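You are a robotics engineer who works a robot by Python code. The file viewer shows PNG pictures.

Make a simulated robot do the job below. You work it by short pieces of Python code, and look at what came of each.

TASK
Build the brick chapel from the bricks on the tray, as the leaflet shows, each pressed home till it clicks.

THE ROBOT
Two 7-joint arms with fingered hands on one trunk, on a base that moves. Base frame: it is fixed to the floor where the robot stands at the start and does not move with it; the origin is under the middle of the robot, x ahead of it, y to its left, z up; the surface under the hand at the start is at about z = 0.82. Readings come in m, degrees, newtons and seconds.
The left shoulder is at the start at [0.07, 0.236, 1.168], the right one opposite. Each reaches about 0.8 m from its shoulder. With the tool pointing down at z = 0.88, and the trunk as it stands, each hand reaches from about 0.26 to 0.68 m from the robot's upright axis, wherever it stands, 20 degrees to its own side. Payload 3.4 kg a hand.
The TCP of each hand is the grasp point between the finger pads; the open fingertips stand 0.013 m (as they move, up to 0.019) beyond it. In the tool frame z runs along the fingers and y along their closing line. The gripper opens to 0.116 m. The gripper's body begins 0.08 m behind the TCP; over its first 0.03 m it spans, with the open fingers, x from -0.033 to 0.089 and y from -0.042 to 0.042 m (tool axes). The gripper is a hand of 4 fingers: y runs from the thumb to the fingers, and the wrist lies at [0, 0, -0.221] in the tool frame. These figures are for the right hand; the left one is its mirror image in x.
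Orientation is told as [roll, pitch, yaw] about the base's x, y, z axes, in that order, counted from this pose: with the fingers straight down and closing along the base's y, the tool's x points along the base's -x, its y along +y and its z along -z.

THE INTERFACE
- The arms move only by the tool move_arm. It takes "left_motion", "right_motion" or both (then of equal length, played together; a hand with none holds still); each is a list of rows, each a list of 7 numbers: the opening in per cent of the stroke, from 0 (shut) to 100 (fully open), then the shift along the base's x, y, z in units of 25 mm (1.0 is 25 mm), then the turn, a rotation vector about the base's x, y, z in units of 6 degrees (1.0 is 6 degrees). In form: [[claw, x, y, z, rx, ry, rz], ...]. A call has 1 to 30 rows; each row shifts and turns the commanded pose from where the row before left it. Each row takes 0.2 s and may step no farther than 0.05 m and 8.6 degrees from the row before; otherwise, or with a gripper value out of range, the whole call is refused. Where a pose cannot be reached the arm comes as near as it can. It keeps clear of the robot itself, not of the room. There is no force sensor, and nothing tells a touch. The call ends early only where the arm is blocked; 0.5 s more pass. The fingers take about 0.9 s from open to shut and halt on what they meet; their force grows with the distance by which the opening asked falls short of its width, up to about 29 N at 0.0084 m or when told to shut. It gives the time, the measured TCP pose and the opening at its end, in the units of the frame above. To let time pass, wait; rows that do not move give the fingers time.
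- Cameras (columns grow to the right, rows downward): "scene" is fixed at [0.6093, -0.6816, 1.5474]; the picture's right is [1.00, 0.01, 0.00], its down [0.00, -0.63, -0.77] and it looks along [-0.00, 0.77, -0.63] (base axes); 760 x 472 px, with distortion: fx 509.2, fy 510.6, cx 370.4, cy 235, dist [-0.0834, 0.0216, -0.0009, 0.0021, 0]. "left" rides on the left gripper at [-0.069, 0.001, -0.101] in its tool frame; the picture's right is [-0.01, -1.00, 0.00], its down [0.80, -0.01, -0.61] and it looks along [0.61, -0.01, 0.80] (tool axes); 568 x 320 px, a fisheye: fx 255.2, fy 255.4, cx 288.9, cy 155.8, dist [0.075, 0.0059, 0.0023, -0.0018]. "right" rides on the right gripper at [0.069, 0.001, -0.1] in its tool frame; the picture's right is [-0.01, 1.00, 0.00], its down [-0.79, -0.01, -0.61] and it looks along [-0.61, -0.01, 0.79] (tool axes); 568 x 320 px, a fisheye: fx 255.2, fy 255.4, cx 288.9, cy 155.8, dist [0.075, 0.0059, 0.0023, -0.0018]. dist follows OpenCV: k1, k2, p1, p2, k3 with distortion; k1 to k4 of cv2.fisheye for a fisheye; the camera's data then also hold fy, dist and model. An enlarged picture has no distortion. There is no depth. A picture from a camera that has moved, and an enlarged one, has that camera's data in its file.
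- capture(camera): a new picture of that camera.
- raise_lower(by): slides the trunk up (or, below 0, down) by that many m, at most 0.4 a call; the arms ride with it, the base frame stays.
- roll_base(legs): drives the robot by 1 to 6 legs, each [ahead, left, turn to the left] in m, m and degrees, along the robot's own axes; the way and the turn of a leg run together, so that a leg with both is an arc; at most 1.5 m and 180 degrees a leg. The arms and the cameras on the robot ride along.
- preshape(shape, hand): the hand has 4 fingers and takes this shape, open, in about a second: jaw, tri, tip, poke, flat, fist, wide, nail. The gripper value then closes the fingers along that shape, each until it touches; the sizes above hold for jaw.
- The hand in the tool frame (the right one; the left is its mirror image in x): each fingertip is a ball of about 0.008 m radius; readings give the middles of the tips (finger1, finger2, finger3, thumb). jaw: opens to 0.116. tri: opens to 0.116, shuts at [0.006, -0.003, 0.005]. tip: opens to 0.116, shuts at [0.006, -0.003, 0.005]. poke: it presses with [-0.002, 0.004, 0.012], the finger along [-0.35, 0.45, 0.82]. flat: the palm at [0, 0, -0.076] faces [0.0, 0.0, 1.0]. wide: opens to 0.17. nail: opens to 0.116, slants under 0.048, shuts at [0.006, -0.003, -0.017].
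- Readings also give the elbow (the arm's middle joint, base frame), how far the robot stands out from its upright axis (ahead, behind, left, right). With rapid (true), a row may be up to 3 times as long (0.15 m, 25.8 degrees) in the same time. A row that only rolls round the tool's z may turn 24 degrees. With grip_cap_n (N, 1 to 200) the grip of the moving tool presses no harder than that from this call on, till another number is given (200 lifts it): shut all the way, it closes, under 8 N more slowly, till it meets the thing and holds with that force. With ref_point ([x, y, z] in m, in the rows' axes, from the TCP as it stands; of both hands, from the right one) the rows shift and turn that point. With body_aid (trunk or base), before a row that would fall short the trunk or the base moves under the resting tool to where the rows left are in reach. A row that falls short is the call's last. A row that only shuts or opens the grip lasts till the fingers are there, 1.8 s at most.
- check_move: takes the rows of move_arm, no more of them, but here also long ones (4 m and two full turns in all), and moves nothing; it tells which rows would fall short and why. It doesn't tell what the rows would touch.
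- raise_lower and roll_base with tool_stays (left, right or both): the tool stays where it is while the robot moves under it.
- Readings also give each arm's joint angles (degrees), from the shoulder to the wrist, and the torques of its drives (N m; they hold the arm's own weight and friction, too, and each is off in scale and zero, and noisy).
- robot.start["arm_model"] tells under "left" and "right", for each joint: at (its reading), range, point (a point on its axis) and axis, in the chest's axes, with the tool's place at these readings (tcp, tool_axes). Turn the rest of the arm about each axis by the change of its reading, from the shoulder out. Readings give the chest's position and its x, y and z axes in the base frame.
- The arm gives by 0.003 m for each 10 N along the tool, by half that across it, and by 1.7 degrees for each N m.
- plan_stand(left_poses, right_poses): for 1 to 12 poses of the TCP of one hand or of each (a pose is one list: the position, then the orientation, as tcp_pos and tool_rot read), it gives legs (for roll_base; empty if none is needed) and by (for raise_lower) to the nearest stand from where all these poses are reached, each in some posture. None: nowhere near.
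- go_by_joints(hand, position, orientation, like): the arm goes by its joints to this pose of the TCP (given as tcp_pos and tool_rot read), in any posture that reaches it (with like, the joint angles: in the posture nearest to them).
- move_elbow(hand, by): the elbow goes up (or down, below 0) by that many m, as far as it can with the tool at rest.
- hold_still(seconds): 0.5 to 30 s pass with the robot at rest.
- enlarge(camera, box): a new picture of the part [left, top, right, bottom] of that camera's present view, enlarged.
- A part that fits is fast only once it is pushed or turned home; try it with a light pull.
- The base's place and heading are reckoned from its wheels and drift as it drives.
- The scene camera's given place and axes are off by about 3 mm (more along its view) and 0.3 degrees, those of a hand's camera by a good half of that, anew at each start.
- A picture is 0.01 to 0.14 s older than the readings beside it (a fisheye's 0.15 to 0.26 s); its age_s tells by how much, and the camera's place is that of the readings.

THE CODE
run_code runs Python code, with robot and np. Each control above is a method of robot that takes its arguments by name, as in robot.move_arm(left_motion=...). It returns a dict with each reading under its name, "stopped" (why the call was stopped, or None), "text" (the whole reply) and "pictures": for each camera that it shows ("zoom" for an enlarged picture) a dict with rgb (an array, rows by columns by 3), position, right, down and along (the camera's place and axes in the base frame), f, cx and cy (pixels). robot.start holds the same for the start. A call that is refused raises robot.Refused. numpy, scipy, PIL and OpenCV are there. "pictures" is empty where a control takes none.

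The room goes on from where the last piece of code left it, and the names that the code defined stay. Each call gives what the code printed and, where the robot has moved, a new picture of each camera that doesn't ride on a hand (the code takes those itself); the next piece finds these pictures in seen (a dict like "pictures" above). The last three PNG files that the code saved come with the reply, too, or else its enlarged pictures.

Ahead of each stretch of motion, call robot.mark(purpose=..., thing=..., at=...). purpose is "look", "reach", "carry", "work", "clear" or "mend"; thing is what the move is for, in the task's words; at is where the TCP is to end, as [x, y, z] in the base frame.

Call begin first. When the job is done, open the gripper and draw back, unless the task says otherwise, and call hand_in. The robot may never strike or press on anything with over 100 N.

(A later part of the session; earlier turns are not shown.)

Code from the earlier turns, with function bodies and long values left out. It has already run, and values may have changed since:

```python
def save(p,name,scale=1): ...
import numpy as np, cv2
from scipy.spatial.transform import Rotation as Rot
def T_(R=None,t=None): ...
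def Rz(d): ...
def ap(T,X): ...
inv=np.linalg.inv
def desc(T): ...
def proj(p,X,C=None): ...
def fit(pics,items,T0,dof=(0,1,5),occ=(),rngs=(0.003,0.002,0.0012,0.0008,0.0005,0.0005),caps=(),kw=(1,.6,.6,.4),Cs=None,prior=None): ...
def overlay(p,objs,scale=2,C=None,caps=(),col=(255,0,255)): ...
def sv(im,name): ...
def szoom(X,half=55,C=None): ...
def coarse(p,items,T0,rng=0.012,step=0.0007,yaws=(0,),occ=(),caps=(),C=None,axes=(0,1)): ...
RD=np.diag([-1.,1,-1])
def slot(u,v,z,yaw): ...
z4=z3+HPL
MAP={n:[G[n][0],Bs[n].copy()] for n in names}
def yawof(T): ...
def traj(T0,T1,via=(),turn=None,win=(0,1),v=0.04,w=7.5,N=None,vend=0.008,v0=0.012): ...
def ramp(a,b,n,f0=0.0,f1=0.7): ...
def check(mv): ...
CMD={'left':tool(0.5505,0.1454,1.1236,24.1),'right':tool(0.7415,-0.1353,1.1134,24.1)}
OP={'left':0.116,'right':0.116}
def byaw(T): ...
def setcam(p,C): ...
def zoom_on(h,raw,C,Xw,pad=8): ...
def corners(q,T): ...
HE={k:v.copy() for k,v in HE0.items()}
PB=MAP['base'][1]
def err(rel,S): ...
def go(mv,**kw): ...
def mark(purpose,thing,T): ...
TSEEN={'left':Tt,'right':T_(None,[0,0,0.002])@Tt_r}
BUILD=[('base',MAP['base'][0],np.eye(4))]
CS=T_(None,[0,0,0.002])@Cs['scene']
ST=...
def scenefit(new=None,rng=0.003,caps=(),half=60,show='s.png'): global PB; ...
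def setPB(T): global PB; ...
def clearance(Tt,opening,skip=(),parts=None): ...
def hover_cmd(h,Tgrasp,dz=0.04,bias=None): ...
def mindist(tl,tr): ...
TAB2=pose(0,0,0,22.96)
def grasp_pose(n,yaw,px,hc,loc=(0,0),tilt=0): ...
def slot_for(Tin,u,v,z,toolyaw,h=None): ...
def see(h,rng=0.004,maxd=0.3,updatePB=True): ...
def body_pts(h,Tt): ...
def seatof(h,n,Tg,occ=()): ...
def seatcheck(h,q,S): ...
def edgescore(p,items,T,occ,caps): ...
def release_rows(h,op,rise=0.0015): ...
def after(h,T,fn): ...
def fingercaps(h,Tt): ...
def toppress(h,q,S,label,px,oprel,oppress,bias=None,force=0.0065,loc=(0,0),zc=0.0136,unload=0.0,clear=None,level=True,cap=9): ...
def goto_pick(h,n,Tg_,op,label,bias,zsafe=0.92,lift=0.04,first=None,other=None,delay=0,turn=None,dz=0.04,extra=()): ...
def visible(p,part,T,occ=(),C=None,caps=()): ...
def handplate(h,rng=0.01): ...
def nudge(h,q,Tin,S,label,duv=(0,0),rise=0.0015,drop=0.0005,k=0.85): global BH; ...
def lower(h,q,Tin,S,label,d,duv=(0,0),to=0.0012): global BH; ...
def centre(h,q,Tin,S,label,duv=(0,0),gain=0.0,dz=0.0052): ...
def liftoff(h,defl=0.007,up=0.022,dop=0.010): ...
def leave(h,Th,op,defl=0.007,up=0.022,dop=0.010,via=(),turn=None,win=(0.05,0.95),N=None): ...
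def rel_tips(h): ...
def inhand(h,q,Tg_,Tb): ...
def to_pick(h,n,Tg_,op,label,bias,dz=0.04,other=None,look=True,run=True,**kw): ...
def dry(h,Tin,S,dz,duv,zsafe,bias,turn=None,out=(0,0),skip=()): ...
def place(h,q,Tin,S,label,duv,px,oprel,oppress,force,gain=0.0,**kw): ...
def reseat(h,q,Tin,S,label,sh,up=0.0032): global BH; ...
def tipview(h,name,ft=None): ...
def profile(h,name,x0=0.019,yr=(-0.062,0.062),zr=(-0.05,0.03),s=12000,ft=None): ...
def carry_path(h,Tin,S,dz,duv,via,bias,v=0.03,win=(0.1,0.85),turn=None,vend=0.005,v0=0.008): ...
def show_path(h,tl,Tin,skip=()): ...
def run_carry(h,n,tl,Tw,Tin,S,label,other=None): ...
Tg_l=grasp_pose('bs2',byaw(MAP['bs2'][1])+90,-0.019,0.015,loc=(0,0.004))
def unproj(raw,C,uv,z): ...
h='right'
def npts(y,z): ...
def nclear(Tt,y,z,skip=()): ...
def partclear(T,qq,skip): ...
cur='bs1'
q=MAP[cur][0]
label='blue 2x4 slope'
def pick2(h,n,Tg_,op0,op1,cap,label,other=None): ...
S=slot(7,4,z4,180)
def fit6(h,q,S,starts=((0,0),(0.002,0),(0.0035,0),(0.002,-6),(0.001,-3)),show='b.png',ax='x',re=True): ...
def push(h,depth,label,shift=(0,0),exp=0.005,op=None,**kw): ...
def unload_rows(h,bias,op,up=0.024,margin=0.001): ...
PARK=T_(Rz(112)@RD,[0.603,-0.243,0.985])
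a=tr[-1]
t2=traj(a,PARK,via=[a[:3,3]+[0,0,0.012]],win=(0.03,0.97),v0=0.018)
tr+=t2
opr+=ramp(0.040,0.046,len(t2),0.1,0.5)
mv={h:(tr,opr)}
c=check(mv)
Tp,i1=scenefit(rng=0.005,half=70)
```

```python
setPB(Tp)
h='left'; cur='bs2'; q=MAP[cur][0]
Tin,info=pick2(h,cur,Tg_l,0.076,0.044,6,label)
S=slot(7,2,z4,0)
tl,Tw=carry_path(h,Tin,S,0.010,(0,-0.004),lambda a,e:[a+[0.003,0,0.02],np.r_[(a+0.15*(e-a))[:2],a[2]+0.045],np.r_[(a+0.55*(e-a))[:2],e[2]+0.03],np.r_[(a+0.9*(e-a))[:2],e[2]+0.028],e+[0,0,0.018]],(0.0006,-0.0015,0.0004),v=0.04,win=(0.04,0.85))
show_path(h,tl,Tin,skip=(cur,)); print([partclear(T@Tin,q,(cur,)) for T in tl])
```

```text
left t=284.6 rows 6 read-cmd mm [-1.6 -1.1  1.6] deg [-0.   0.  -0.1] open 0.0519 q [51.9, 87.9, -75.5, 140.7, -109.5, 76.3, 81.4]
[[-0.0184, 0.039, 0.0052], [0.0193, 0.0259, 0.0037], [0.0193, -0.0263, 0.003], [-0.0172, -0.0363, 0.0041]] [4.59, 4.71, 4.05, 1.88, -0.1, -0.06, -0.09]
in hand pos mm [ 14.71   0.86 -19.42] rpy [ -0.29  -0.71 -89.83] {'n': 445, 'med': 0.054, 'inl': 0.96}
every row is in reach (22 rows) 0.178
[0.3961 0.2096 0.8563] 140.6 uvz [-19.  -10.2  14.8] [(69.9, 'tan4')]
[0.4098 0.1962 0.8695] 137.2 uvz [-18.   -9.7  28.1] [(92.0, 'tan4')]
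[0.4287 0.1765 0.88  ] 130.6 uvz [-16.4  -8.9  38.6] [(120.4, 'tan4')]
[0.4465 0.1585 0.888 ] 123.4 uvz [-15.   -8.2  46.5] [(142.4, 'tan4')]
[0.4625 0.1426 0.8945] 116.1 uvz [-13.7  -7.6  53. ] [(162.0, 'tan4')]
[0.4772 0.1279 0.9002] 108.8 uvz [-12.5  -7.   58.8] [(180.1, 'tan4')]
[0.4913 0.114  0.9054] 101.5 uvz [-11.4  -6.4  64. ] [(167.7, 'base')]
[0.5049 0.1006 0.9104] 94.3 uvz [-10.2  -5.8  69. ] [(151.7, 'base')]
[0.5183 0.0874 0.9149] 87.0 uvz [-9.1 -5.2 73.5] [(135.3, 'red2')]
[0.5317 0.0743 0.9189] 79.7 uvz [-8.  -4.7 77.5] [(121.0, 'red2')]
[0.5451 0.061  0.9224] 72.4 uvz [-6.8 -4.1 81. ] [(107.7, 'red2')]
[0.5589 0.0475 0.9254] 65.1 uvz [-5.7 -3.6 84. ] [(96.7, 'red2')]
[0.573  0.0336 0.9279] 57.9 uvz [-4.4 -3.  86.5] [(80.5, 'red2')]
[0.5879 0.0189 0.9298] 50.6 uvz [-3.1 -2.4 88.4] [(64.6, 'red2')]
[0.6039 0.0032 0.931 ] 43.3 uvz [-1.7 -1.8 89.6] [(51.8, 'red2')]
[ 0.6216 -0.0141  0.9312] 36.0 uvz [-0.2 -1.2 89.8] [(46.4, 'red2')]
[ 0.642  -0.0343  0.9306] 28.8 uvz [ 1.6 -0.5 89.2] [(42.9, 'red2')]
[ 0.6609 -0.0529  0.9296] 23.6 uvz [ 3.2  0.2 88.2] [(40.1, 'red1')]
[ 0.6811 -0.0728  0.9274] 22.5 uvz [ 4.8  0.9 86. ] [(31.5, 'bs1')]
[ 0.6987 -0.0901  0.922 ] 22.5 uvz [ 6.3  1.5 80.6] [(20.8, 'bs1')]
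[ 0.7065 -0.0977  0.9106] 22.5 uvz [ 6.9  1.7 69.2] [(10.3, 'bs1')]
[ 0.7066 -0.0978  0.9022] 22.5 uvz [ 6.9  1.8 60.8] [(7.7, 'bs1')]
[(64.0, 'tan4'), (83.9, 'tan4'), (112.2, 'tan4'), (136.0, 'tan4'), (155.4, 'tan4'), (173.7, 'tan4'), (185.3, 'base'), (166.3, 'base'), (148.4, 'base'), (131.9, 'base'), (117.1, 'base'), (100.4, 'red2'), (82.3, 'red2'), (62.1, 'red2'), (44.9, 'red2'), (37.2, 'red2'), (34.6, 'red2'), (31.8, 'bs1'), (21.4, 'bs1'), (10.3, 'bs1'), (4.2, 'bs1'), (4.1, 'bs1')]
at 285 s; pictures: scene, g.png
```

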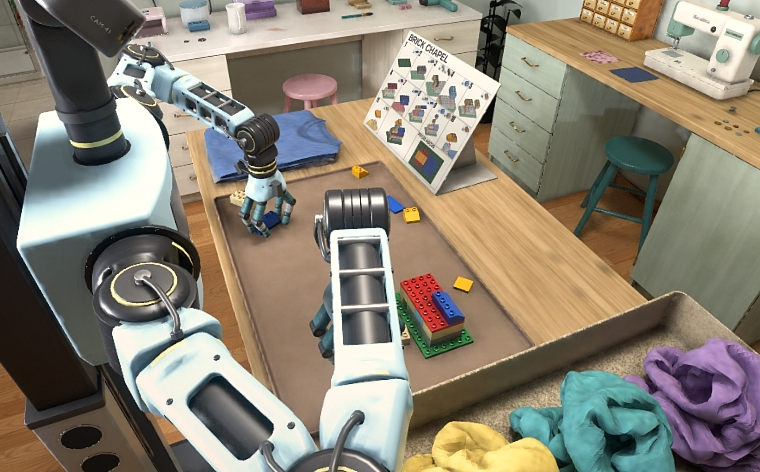

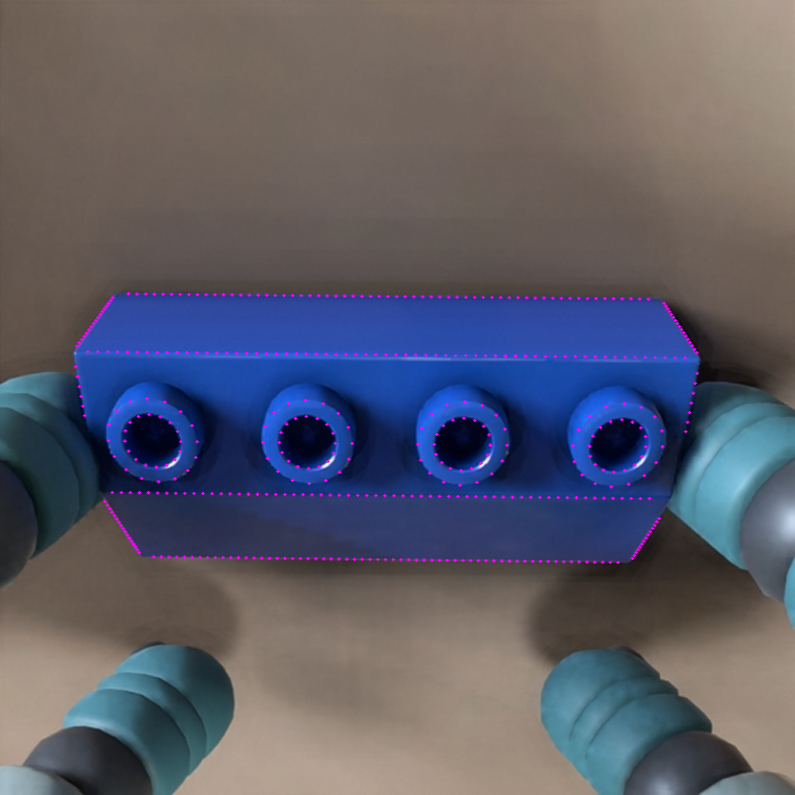

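```python
Tg,Tin,rel=run_carry(h,cur,tl,Tw,Tin,S,label)
```

```text
left t=290.2 rows 22 read-cmd mm [0.3 0.5 2.2] deg [0.1 0.  0.2] open 0.0519 q [79.8, -11.8, -83.0, 59.8, -103.3, 92.7, -20.9]
build {'n': 2937, 'med': 0.099, 'inl': 0.8} tcp-cmd mm [ 1.75 -2.79  1.27] rot [-0.02  0.02  0.16]
held {'n': 447, 'med': 0.07, 'inl': 0.89} in hand pos mm [ 14.63   1.52 -19.98] rpy [ -0.32  -0.52 -89.94]
off slot (u,v,z) mm [ 0.94 -3.53 10.31] rot deg [-0.35 -0.53  0.05]
[12.95, -1.06, 4.68, 1.66, -0.04, -0.03, -0.06] [[-0.0184, 0.039, 0.0052], [0.0193, 0.0257, 0.0036], [0.019, -0.0254, 0.0029], [-0.0172, -0.0363, 0.0041]]
at 290 s; pictures: scene, a.png
```

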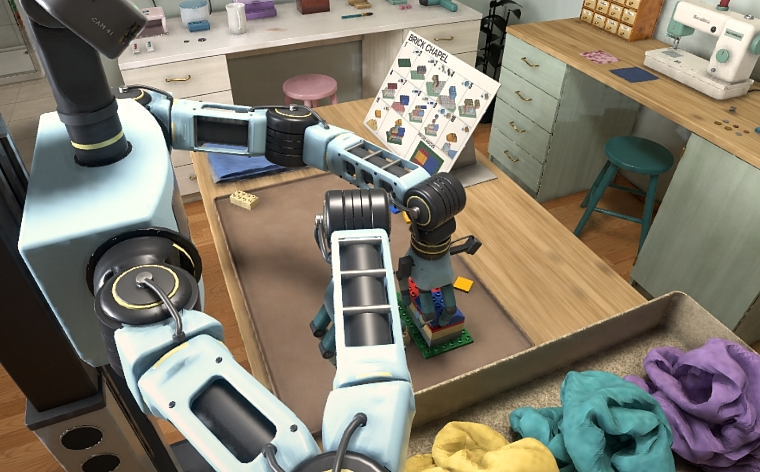

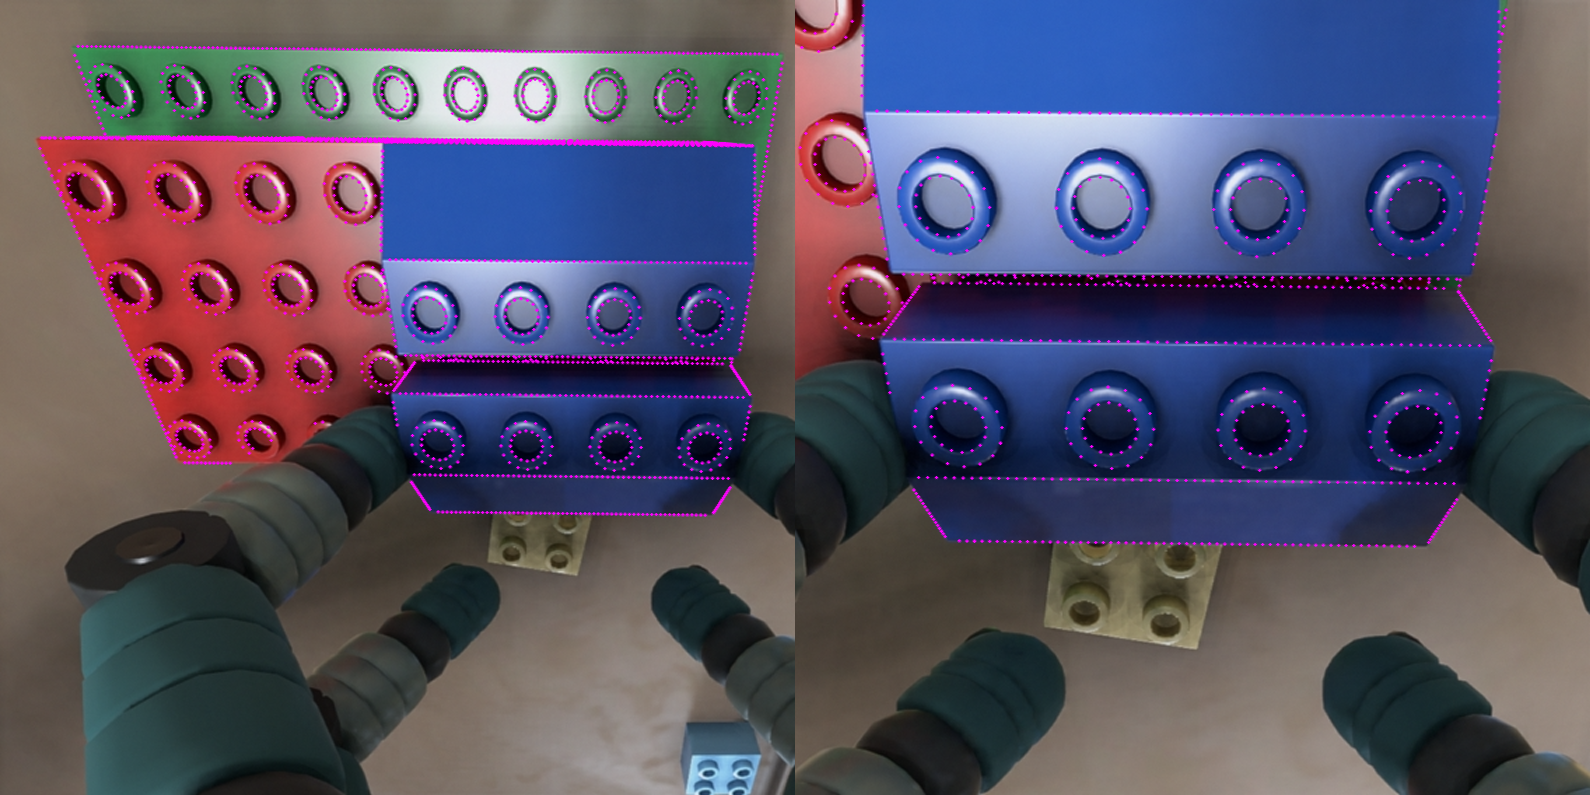

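```python
def toppress2(h,q,S,label,px,oprel,oppress,force=0.0065,loc=(0,0),zc=0.0136,unload=0.0015,clear=0.0082,lean=(0,0),cap=9,run=True):
    bias=BH; R0=CMD[h][:3,:3]; R=Rz(yawof(CMD[h]))@RD
    rv=Rot.from_matrix(R@R0.T).as_rotvec(); Ri=lambda s: Rot.from_rotvec(rv*s).as_matrix()@R0
    k0=np.array([px,0,0.009])
    seat=ap(PB@S,[loc[0],loc[1],q.h])+[0,0,zc-0.009]-bias
    free=seat+[0,0,0.0039+clear]
    a=ap(CMD[h],k0)+[0,0,unload]; o0=OP[h]; W=[(a,0,o0),(a+[0,0,0.0005],0,oprel),(np.r_[a[:2],a[2]+0.55*(free[2]-a[2])],0.2,oprel),(np.r_[(a[:2]+free[:2])/2,free[2]],0.6,oprel)]
    n=max(2,int(np.ceil((oprel-oppress)/0.021)))
    for k in range(1,n+1): W.append((free+[0,0,0.0015 if k<n else 0.0],1,oprel+(oppress-oprel)*k/n))
    end=seat-[0,0,force]; L=free[2]-end[2]; m=int(np.ceil(L/0.0045)); ln=PB[:3,:3]@np.array([lean[0],lean[1],0])
    for k in range(1,m+1):
        s=k/m; p_=free+(end-free)*(s*s*(3-2*s)*0.5+0.5*s); f=np.clip((seat[2]+0.003-p_[2])/(force+0.003),0,1)
        W.append((p_+f*ln,1,oppress))
    W.append(W[-1])
    mv={h:([T_(Ri(s),p-Ri(s)@k0) for p,s,o in W],[o for p,s,o in W])}; c_=check(mv); assert c_.startswith('every'),c_
    if not run: return mv
    mark('work',label,mv[h][0][-1]); go(mv,grip_cap_n=cap)
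    TSEEN[h]=T_(TSEEN[h][:3,:3],seat+bias-R@k0)
Tg,Tin,rel,d,r_=centre(h,q,Tin,S,label,(0,-0.0001),0.0)
Tg,Tin,rel,d,r_=lower(h,q,Tin,S,label,d,(0,0))
```

```text
left t=291.0 rows 2 read-cmd mm [-1.   0.3  0.7] deg [0.1 0.1 0.3] open 0.0519 q [79.3, -12.1, -83.5, 58.4, -103.5, 91.9, -21.8]
build {'n': 2845, 'med': 0.084, 'inl': 0.82} tcp-cmd mm [ 1.05 -1.87  0.38] rot [-0.05  0.09  0.15]
held {'n': 390, 'med': 0.067, 'inl': 0.85} in hand pos mm [ 14.59   1.49 -20.02] rpy [ -0.41  -0.54 -89.86]
off slot (u,v,z) mm [-1.03 -0.5   4.25] rot deg [-0.51 -0.55  0.07]
left t=291.5 rows 1 read-cmd mm [-1.4  0.9  0.7] deg [0.1 0.2 0.4] open 0.0517 q [79.4, -12.2, -83.5, 58.2, -103.6, 91.9, -21.9]
build {'n': 2872, 'med': 0.081, 'inl': 0.82} tcp-cmd mm [ 1.08 -2.1  -0.19] rot [-0.04  0.06  0.3 ]
held {'n': 377, 'med': 0.068, 'inl': 0.86} in hand pos mm [ 14.4    1.47 -20.03] rpy [ -0.99  -0.56 -89.86]
off slot (u,v,z) mm [ 0.06 -0.46  3.67] rot deg [-1.06 -0.58  0.15]
left t=292.1 rows 2 read-cmd mm [-2.8 -0.2  2.8] deg [ 0.1 -0.1  0.4] open 0.0514 q [79.2, -12.3, -83.6, 58.2, -103.7, 91.7, -21.8]
build {'n': 2884, 'med': 0.083, 'inl': 0.81} tcp-cmd mm [ 0.98 -2.54  2.26] rot [0.   0.03 0.34]
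held {'n': 375, 'med': 0.063, 'inl': 0.89} in hand pos mm [ 14.33   1.79 -19.96] rpy [ -1.12   0.12 -89.96]
off slot (u,v,z) mm [ 0.05 -0.5   3.25] rot deg [-1.15  0.14  0.1 ]
[10.47, -1.52, 3.6, 1.36, 0.16, -0.42, -0.06]
at 292 s; pictures: scene, a.png
```

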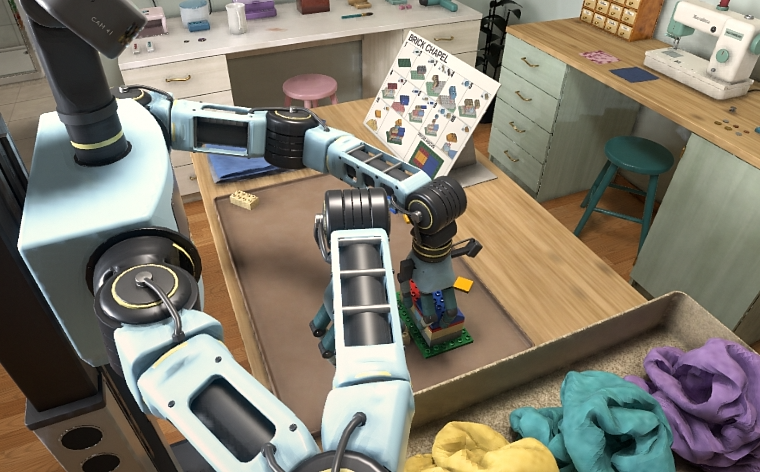

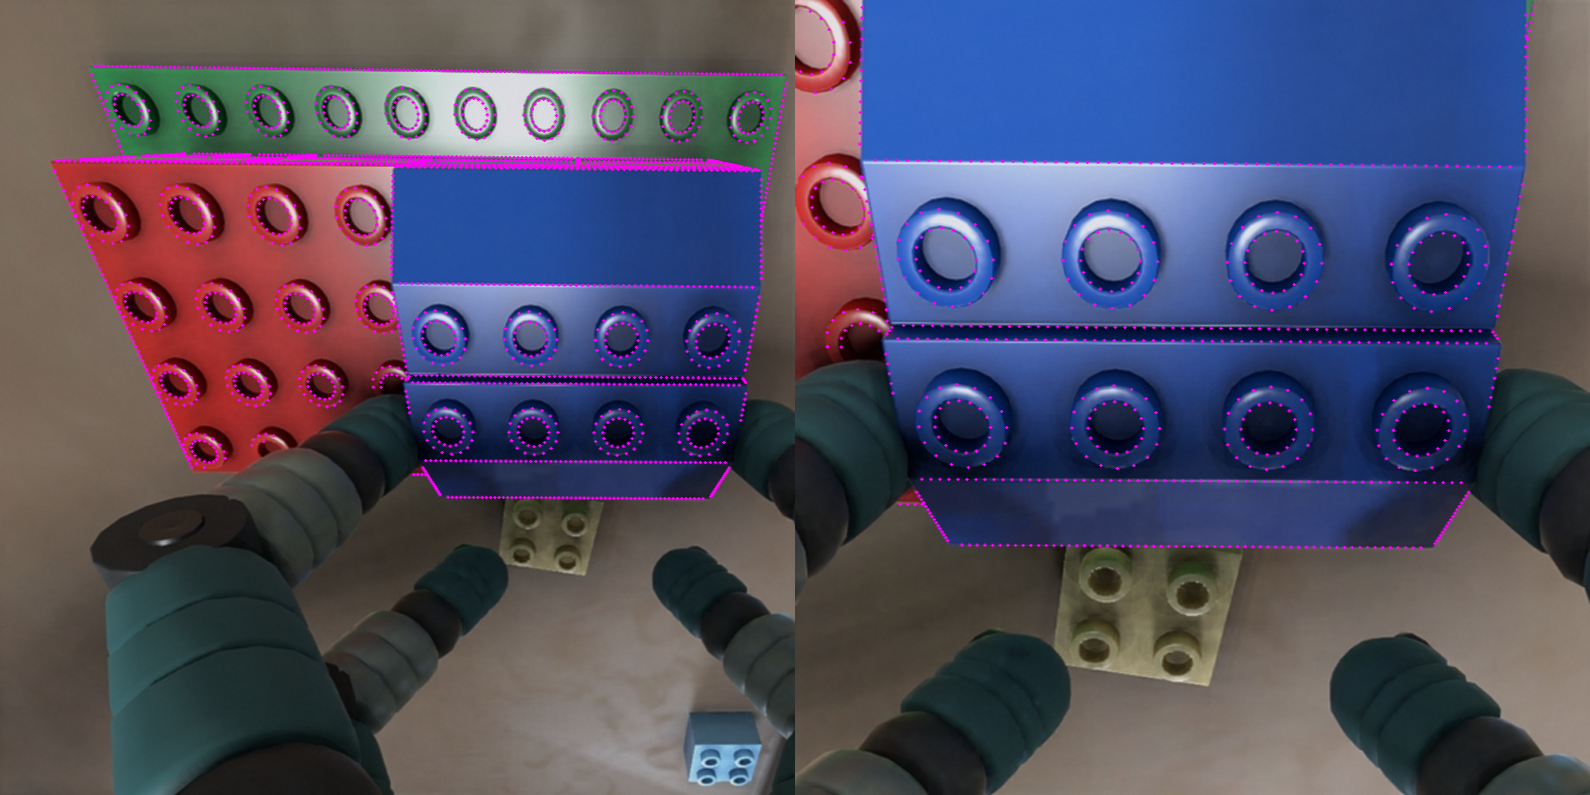

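```python
toppress2(h,q,S,label,-0.019,0.076,0.016,force=0.0105,loc=(0,0.004),zc=0.0145,clear=0.0075,lean=(0,-0.002))
Tg,T,d,r_=fit6(h,q,S)
```

```text
left t=296.8 rows 13 read-cmd mm [-1.6 -0.6 11. ] deg [ 0.2 -1.   0.1] open 0.0169 q [80.1, -11.2, -83.4, 60.3, -103.4, 91.9, -20.9]
build {'n': 2735, 'med': 0.133, 'inl': 0.72} tcp-cmd mm [ 1.23 -2.52 11.14] rot [-0.05 -0.6   0.22]
build {'n': 2725, 'med': 0.125, 'inl': 0.72} tcp-cmd mm [ 1.26 -2.59 11.09] rot [ 0.   -0.54  0.24]
{'n': 207, 'med': 0.085, 'inl': 0.85} off slot (u,v,z) mm [-0.58 -0.1   2.12] rot deg [-1.69  0.61  0.45]
[3.69, 0.45, -1.09, -0.78, 0.14, 0.3, -0.07] [[-0.0194, 0.0125, 0.0026], [0.0187, 0.0131, 0.0031], [0.0186, -0.012, 0.0039], [-0.0188, -0.0126, 0.0018]]
at 297 s; pictures: scene, b.png
```

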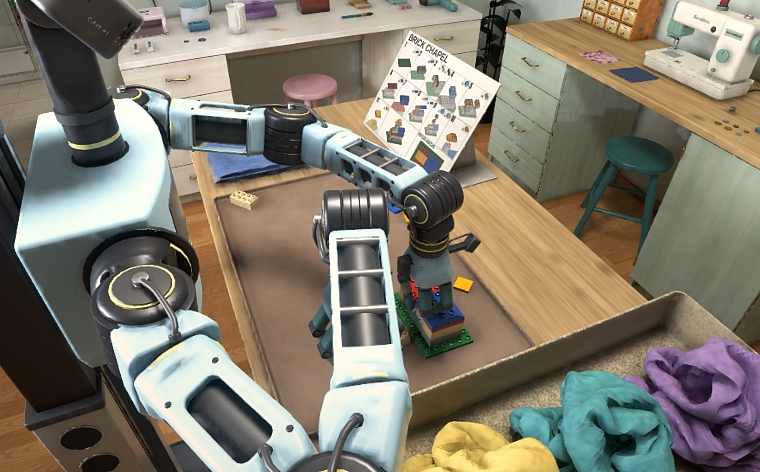

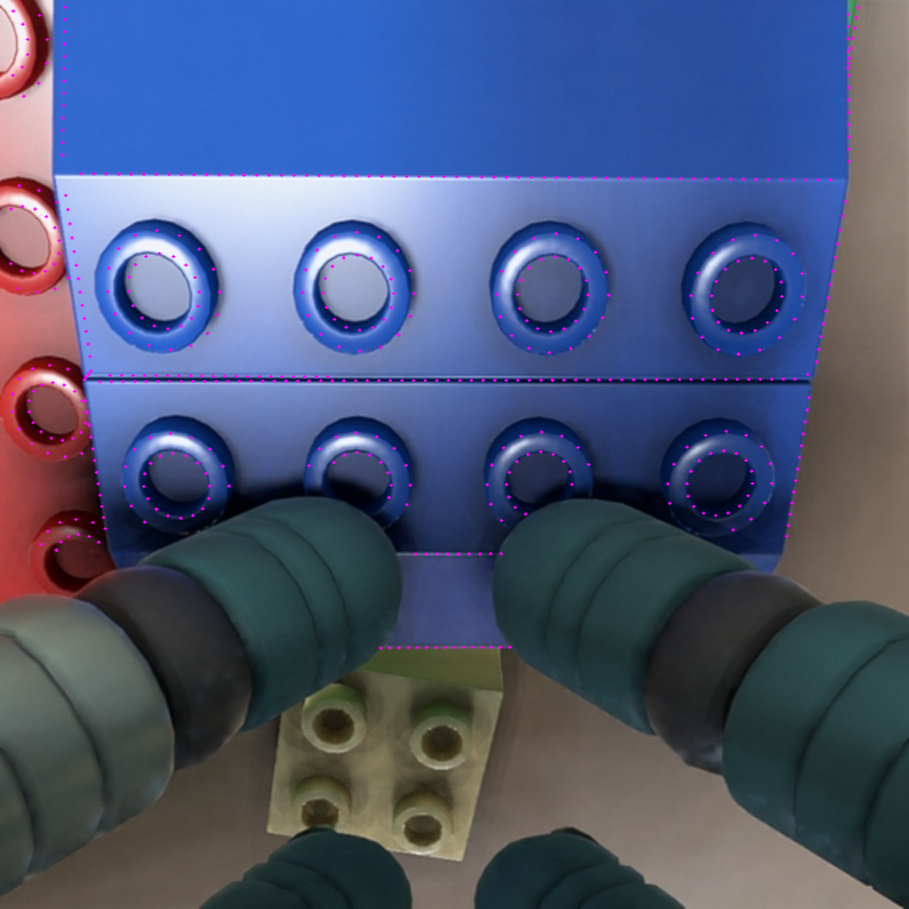

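```python
def buildfit(h,extra=(),dzs=(0,-0.002,0.002,-0.004,0.004),show=None):
    raw=robot.capture(camera=h)['pictures'][h]; C=HE[h]; caps=fingercaps(h,np.eye(4))
    Tg0=inv(TSEEN[h])@PB; its=[(qq,S_) for n,qq,S_ in BUILD]
    X=np.vstack([corners(qq,Tg0@S_) for qq,S_ in its]); p=zoom_on(h,raw,C,X,pad=6); best=None
    for dz in dzs:
        T0=Tg0@T_(None,[0,0,dz]); occ=[(a,T0@b) for a,b in extra]
        try:
            T1=coarse(p,its,T0,0.002,caps=caps)
            T,i=fit([p],its,T1,dof=range(6),occ=occ,caps=caps,rngs=(0.002,0.0015,0.001,0.001,0.0007,0.0005,0.0004,0.0003),kw=(1,.5,.8,.15))
        except Exception as ex: print(ex); continue
        if best is None or i['inl']*i['n']>best[1]['inl']*best[1]['n']: best=(T,i,dz)
        if i['inl']>0.83: break
    Tg,i,dz=best; TSEEN[h]=PB@inv(Tg)
    print('build',i,dz,'tcp-cmd mm',np.round((TSEEN[h][:3,3]-CMD[h][:3,3])*1e3,2),'rot',np.round(Rot.from_matrix(TSEEN[h][:3,:3]@CMD[h][:3,:3].T).as_rotvec(degrees=True),2))
    if show: sv(overlay(p,[(a,Tg@b) for a,b in its+list(extra)],1.6,caps=caps),show)
    return Tg
def fit6(h,q,S,starts=((0,0),(0.002,0),(0.0035,0),(0.002,-6),(0.001,-3)),show='b.png',ax='x',re=True):
    Tg=buildfit(h,extra=[(q,T_(None,[0,0,0.001])@S)])
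    raw=robot.capture(camera=h)['pictures'][h]; C=HE[h]; caps=fingercaps(h,np.eye(4))
    p=zoom_on(h,raw,C,corners(q,Tg@S),pad=10); occ=[(qq,Tg@S_) for n,qq,S_ in BUILD if S_ is not S]; res=[]
    for dz,tl_ in starts:
        T0=Tg@T_(None,[0,0,dz])@S@T_(Rot.from_euler(ax,tl_,degrees=True).as_matrix())
        try: T,i=fit([p],[(q,np.eye(4))],T0,dof=range(6),occ=occ,caps=caps,rngs=(0.0015,0.001,0.0007,0.0005,0.0004,0.0003),kw=(1,.5,.8,0))
        except Exception as ex: continue
        res.append((i['inl']*i['n'],T,i))
    _,T,i=max(res,key=lambda a:a[0]); print(i,end=' '); d,r_=err(inv(Tg)@T,S)
    if show: sv(overlay(p,[(q,T)]+occ,1.6,caps=caps),show)
    print(ST[h+'_joint torques'],ST[h+'_fingertips'])
    return Tg,T,d,r_
Tg,T,d,r_=fit6(h,q,S)
p=szoom(ap(PB@S,[0,-0.016,0.005]),30,CS); setcam(p,CS); save(p,'s.png',2)
```

```text
build {'n': 2466, 'med': 0.137, 'inl': 0.65} 0 tcp-cmd mm [ 1.06 -3.3   8.99] rot [ 0.09 -1.09  0.31]
{'n': 204, 'med': 0.037, 'inl': 0.87} off slot (u,v,z) mm [-0.02 -0.35  0.13] rot deg [-0.8   0.53  0.03]
[3.69, 0.45, -1.09, -0.78, 0.14, 0.3, -0.07] [[-0.0194, 0.0125, 0.0026], [0.0187, 0.0131, 0.0031], [0.0186, -0.012, 0.0039], [-0.0188, -0.0126, 0.0018]]
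at 297 s; pictures: b.png, s.png
```

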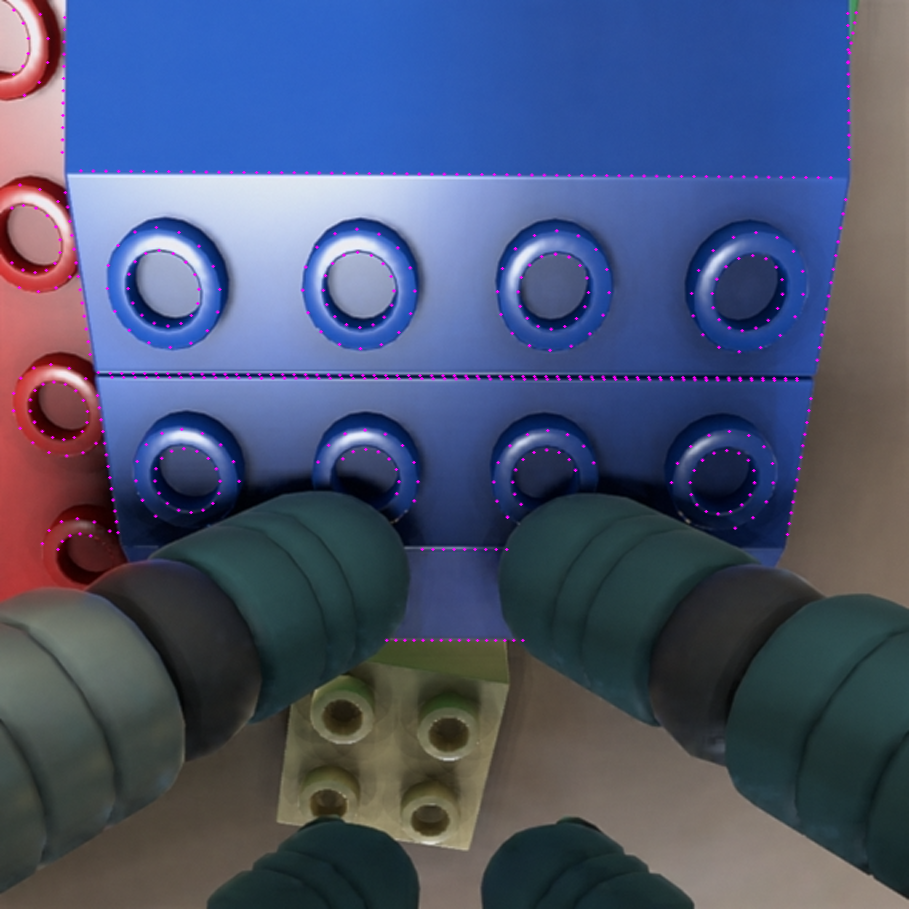

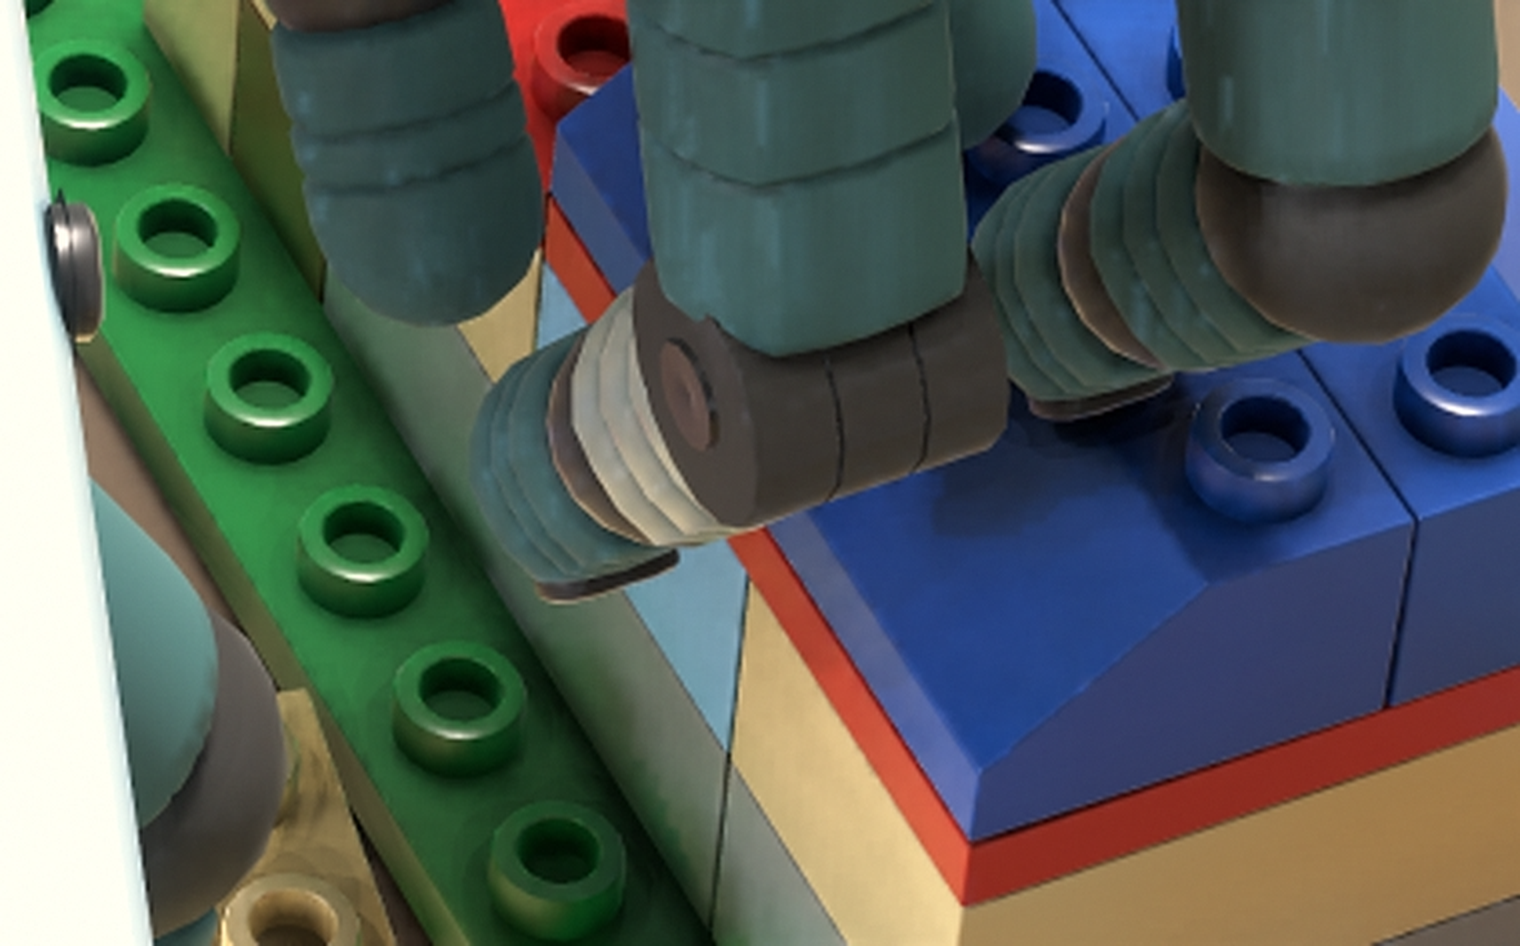

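```python
BUILD.append((cur,q,S)); setPB(PB)
def to_pick2(h,Tg_,op,label,bias,ubias,dz=0.04,oprel=None,via=(),win=(0.03,0.95),turn=None,up=0.024,run=True,look=True,other=None):
    Th=hover_cmd(h,Tg_,dz,bias); oprel=oprel or OP[h]+0.010
    tr,opr=unload_rows(h,ubias,oprel,up=up); a=tr[-1]
    t2=traj(a,Th,via=[a[:3,3]+[0,0,0.008]]+list(via),win=win,turn=turn,v0=0.018)
    tr+=t2; opr+=ramp(oprel,op,len(t2),0.05,0.85); mv={h:(tr,opr)}
    if other: mv.update(other)
    oh='left' if h=='right' else 'right'
    print('rows',len(tr),'hands',mindist(tr,mv[oh][0] if oh in mv else [CMD[oh]]),'clear',[float(clearance(T,o)[0][0]) for T,o in zip(tr,opr)])
    c=check(mv); print(c)
    if not run: return mv
    assert c.startswith('every')
    mark('reach',label,Th); go(mv)
    if look:
        Tt,pics,items,C2,raw=see(h,updatePB=False); save(raw,'r.png',2)
cur='tan4'; q=MAP[cur][0]; label='tan 2x4 brick'
Tg_l=grasp_pose(cur,byaw(MAP[cur][1]),0,0.0165,loc=(0.003,0)); print(yawof(Tg_l),clearance(Tg_l,0.040))
TSEEN[h]=T_(TSEEN[h][:3,:3],CMD[h][:3,3]+[0.0011,-0.0026,0.009])
mv=to_pick2(h,Tg_l,0.041,label,(-0.001,0.0005,0.0),(0.001,-0.0022,0.0),run=False)
```

```text
-29.051439441659305 [(np.float64(4.1), 'tan4'), (np.float64(224.7), 'os2'), (np.float64(275.4), 'btile')]
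rows 21 hands 0.181 clear [-5.3, -2.3, 7.3, 21.7, 25.3, 23.2, 39.6, 47.7, 66.2, 95.0, 127.1, 157.3, 181.3, 146.6, 112.1, 79.4, 50.0, 31.6, 28.5, 27.7, 27.6]
every row is in reach (21 rows)
at 297 s; pictures: scene
```

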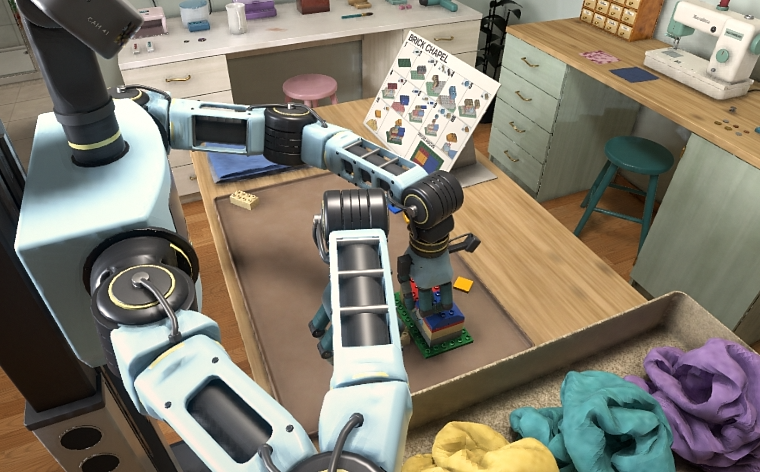

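```python
to_pick2(h,Tg_l,0.041,label,(-0.001,0.0005,0.0),(0.001,-0.0022,0.0))
raw=robot.capture(camera=h)['pictures'][h]; C=TSEEN[h]@HE[h]
p=zoom_on(h,raw,C,np.vstack([corners(*MAP[cur]),ap(Tg_l,np.array([[0.05,0.05,0.02],[0.05,-0.05,0.02],[-0.02,0.04,0.02],[-0.02,-0.04,0.02]]))]),pad=5)
im=overlay(p,[MAP[cur]],1.6)
for t_,z_,col in((0.195,0.822,(0,255,255)),(0.200,0.822,(255,255,0)),(0.200,0.830,(255,128,0)),(0.205,0.830,(0,255,0))):
    X=ap(TAB2,np.array([[n_,t_,0] for n_ in np.arange(0.34,0.48,0.005)])); X[:,2]=z_
    for u in proj(p,X)*1.6: cv2.circle(im,(int(u[0]),int(u[1])),2,col,-1)
for x in(-0.019,0.019):
    for s in(-1,1):
        X=ap(Tg_l,np.array([[x+dx,s*0.032,0.016] for dx in np.linspace(-0.0053,0.0053,8)]))
        for u in proj(p,X)*1.6: cv2.circle(im,(int(u[0]),int(u[1])),2,(255,0,0),-1)
sv(im,'a.png')
Tp,i1=scenefit(rng=0.005,half=70)
```

```text
rows 21 hands 0.181 clear [-5.3, -2.3, 7.3, 21.7, 25.3, 23.2, 39.6, 47.7, 66.2, 95.0, 127.1, 157.3, 181.3, 146.6, 112.1, 79.4, 50.0, 31.6, 28.5, 27.7, 27.6]
every row is in reach (21 rows)
left t=302.3 rows 21 read-cmd mm [-1.   0.4  3.3] deg [-0.1  0.2  0.1] open 0.0399 q [67.7, 114.6, -85.6, 137.6, -95.7, 72.7, -118.8]
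seen ['tan4'] med px 0.27 tcp-cmd mm [-0.7   1.39  1.94] rot [-0.15  0.02  0.12] 
plate moved pos mm [-0.69  0.17  0.  ] rpy [ 0.    0.   -0.02] {'n': 3696, 'med': 0.156, 'inl': 0.63}
at 302 s; pictures: scene, r.png, a.png, s.png
```

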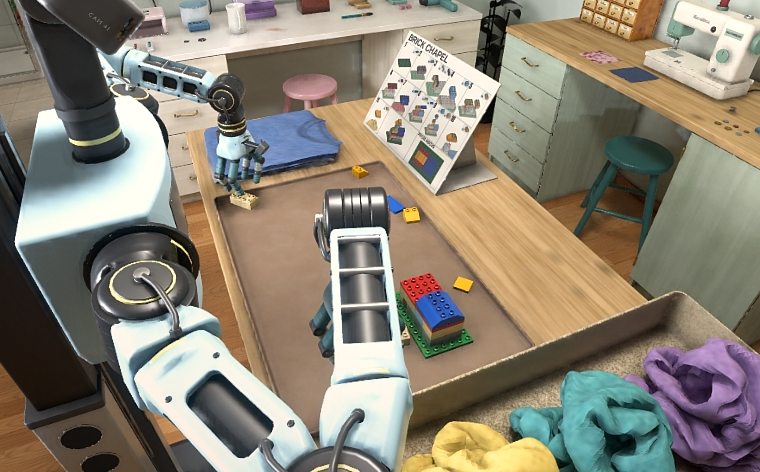

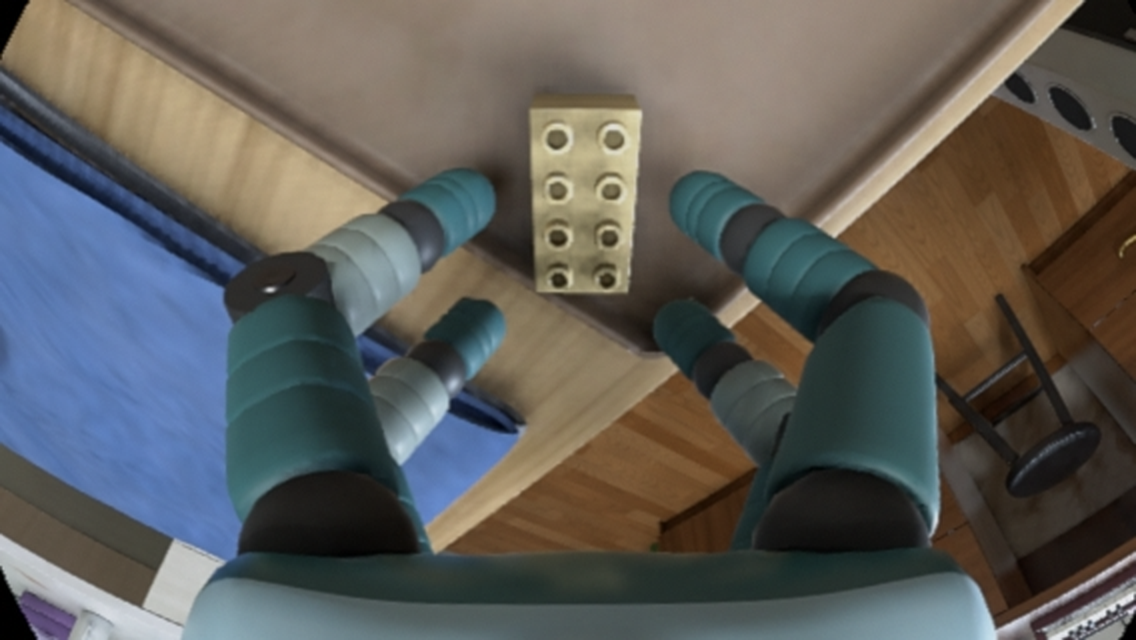

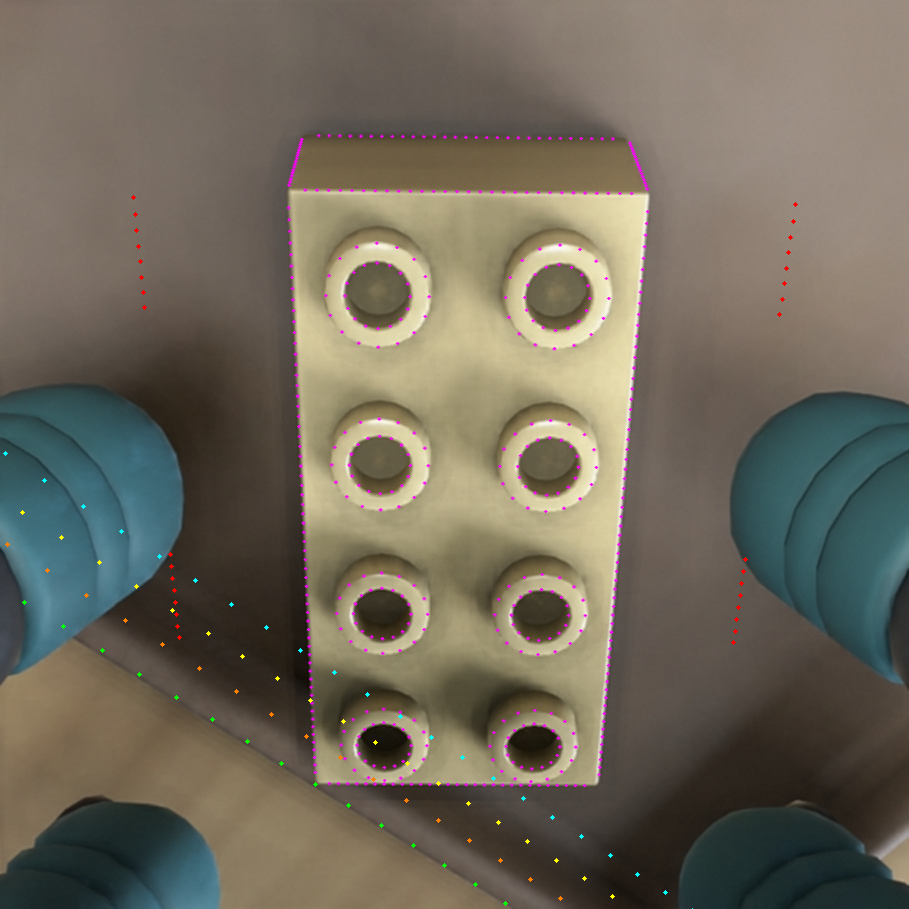

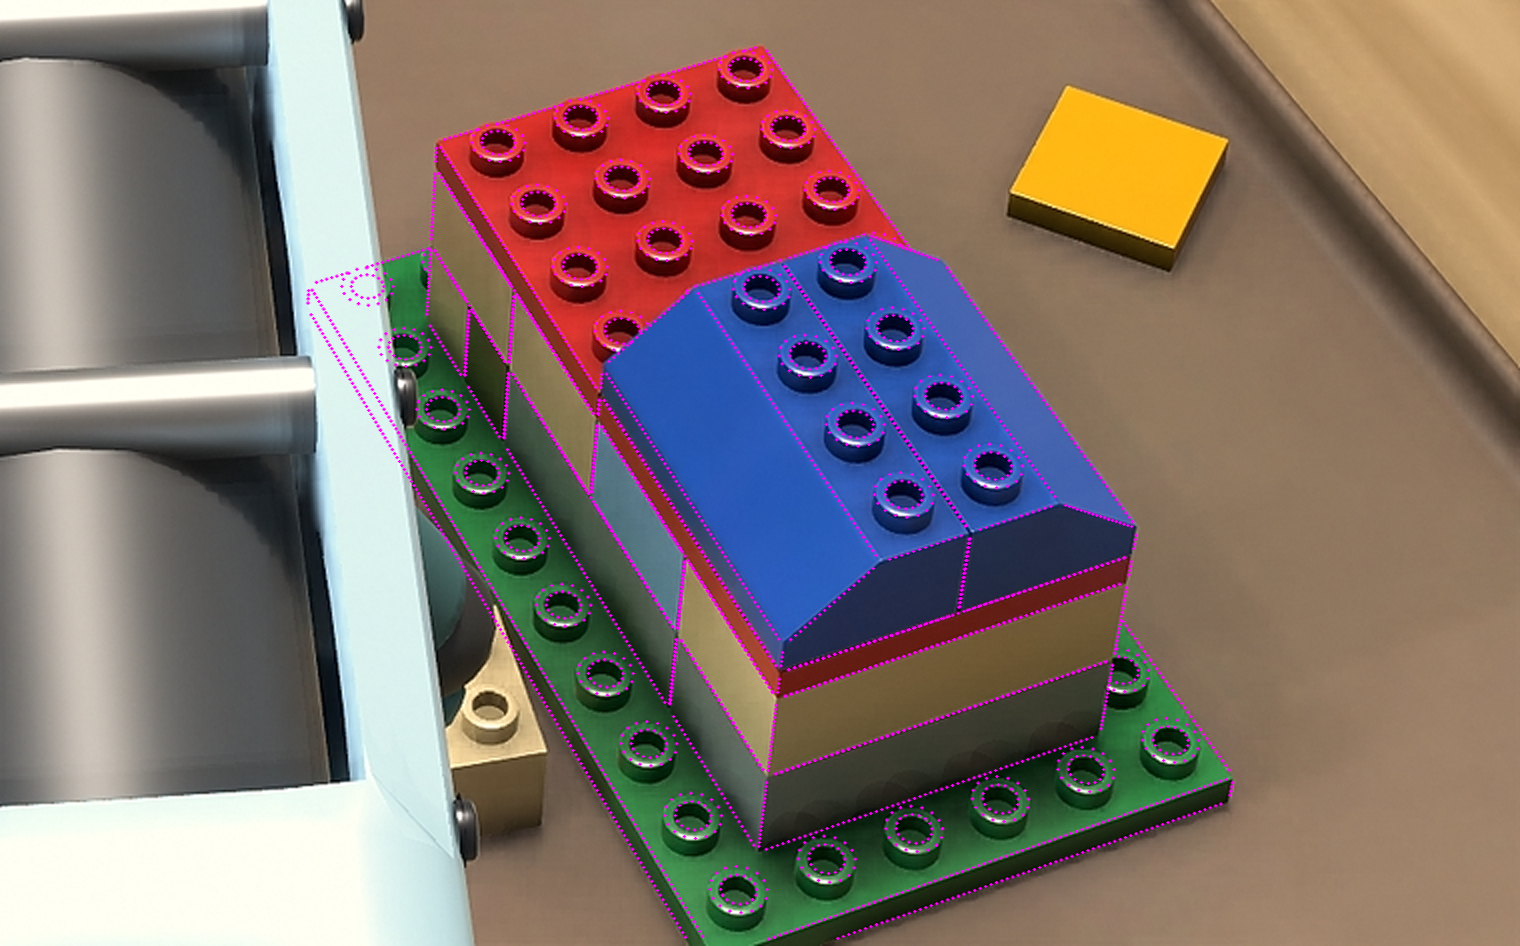

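```python
setPB(Tp)
Tg_l=grasp_pose(cur,byaw(MAP[cur][1]),0,0.0172,loc=(0.0045,0))
Tin,info=pick2(h,cur,Tg_l,0.041,0.012,6,label)
S=slot_for(Tin,3,3,z4,-67.5); print(desc(S))
tl,Tw=carry_path(h,Tin,S,0.010,(-0.004,0),lambda a,e:[a+[0.003,-0.002,0.02],np.r_[(a+0.15*(e-a))[:2],a[2]+0.045],np.r_[(a+0.6*(e-a))[:2],e[2]+0.014],np.r_[(a+0.985*(e-a))[:2],e[2]+0.011]],(0.001,-0.0018,0.0004),v=0.04,win=(0.06,0.8))
show_path(h,tl,Tin,skip=(cur,)); print([partclear(T@Tin,q,(cur,)) for T in tl])
```

```text
left t=304.4 rows 6 read-cmd mm [-1.5  0.1  1.9] deg [-0.1  0.2  0.2] open 0.0286 q [63.4, 110.5, -90.7, 135.3, -102.3, 65.7, -115.6]
[[-0.0196, 0.0219, 0.0038], [0.0187, 0.0224, 0.0036], [0.0193, -0.023, 0.0038], [-0.0184, -0.0219, 0.0039]] [1.51, 4.82, 3.88, 1.07, -0.03, -0.14, -0.11]
in hand pos mm [ -6.47   0.39 -19.94] rpy [0.12 0.28 0.26] {'n': 445, 'med': 0.046, 'inl': 0.9}
pos mm [-32.    0.   51.2] rpy [0. 0. 0.]
every row is in reach (17 rows) 0.244
[0.3187 0.3026 0.8561] -29.2 uvz [-25.8 -12.2  14.2] [(226.2, 'os2')]
[0.3365 0.2878 0.8699] -29.7 uvz [-24.5 -11.5  28. ] [(221.4, 'os2')]
[0.3637 0.2649 0.8809] -32.2 uvz [-22.5 -10.5  38.9] [(216.3, 'os2')]
[0.3924 0.2411 0.8883] -35.5 uvz [-20.5  -9.4  46.3] [(212.6, 'os2')]
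[0.4212 0.2171 0.8943] -39.4 uvz [-18.4  -8.2  52.4] [(199.8, 'btile')]
[0.4501 0.193  0.8996] -43.8 uvz [-16.3  -7.1  57.6] [(191.4, 'btile')]
[0.4792 0.1689 0.9043] -48.3 uvz [-14.3  -6.   62.3] [(186.8, 'btile')]
[0.5082 0.1447 0.9083] -52.8 uvz [-12.2  -4.9  66.4] [(174.1, 'os1')]
[0.5373 0.1205 0.9115] -57.2 uvz [-10.1  -3.7  69.5] [(154.8, 'base')]
[0.5665 0.0963 0.9138] -61.1 uvz [-8.  -2.6 71.8] [(122.5, 'red2')]
[0.5957 0.072  0.9151] -64.5 uvz [-5.9 -1.5 73.2] [(86.9, 'red2')]
[0.625  0.0477 0.9153] -67.1 uvz [-3.8 -0.4 73.4] [(53.4, 'red2')]
[0.6541 0.0235 0.9146] -67.6 uvz [-1.7  0.7 72.7] [(28.8, 'red2')]
[0.6789 0.0029 0.9135] -67.6 uvz [ 0.1  1.7 71.6] [(23.3, 'red2')]
[ 0.6975 -0.0126  0.9118] -67.6 uvz [ 1.5  2.4 69.9] [(21.6, 'red2')]
[ 0.7096 -0.0226  0.9084] -67.6 uvz [ 2.3  2.8 66.5] [(10.8, 'bs1')]
[ 0.7138 -0.0261  0.9027] -67.6 uvz [ 2.6  3.  60.8] [(4.7, 'bs1')]
[(257.9, 'os2'), (251.9, 'os2'), (245.7, 'os2'), (231.8, 'btile'), (218.2, 'btile'), (210.5, 'btile'), (204.0, 'btile'), (185.4, 'base'), (150.7, 'base'), (118.0, 'base'), (84.7, 'red2'), (48.9, 'red2'), (20.6, 'red2'), (16.2, 'red2'), (14.5, 'red2'), (11.0, 'bs2'), (5.4, 'red2')]
at 304 s; pictures: scene, g.png
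```

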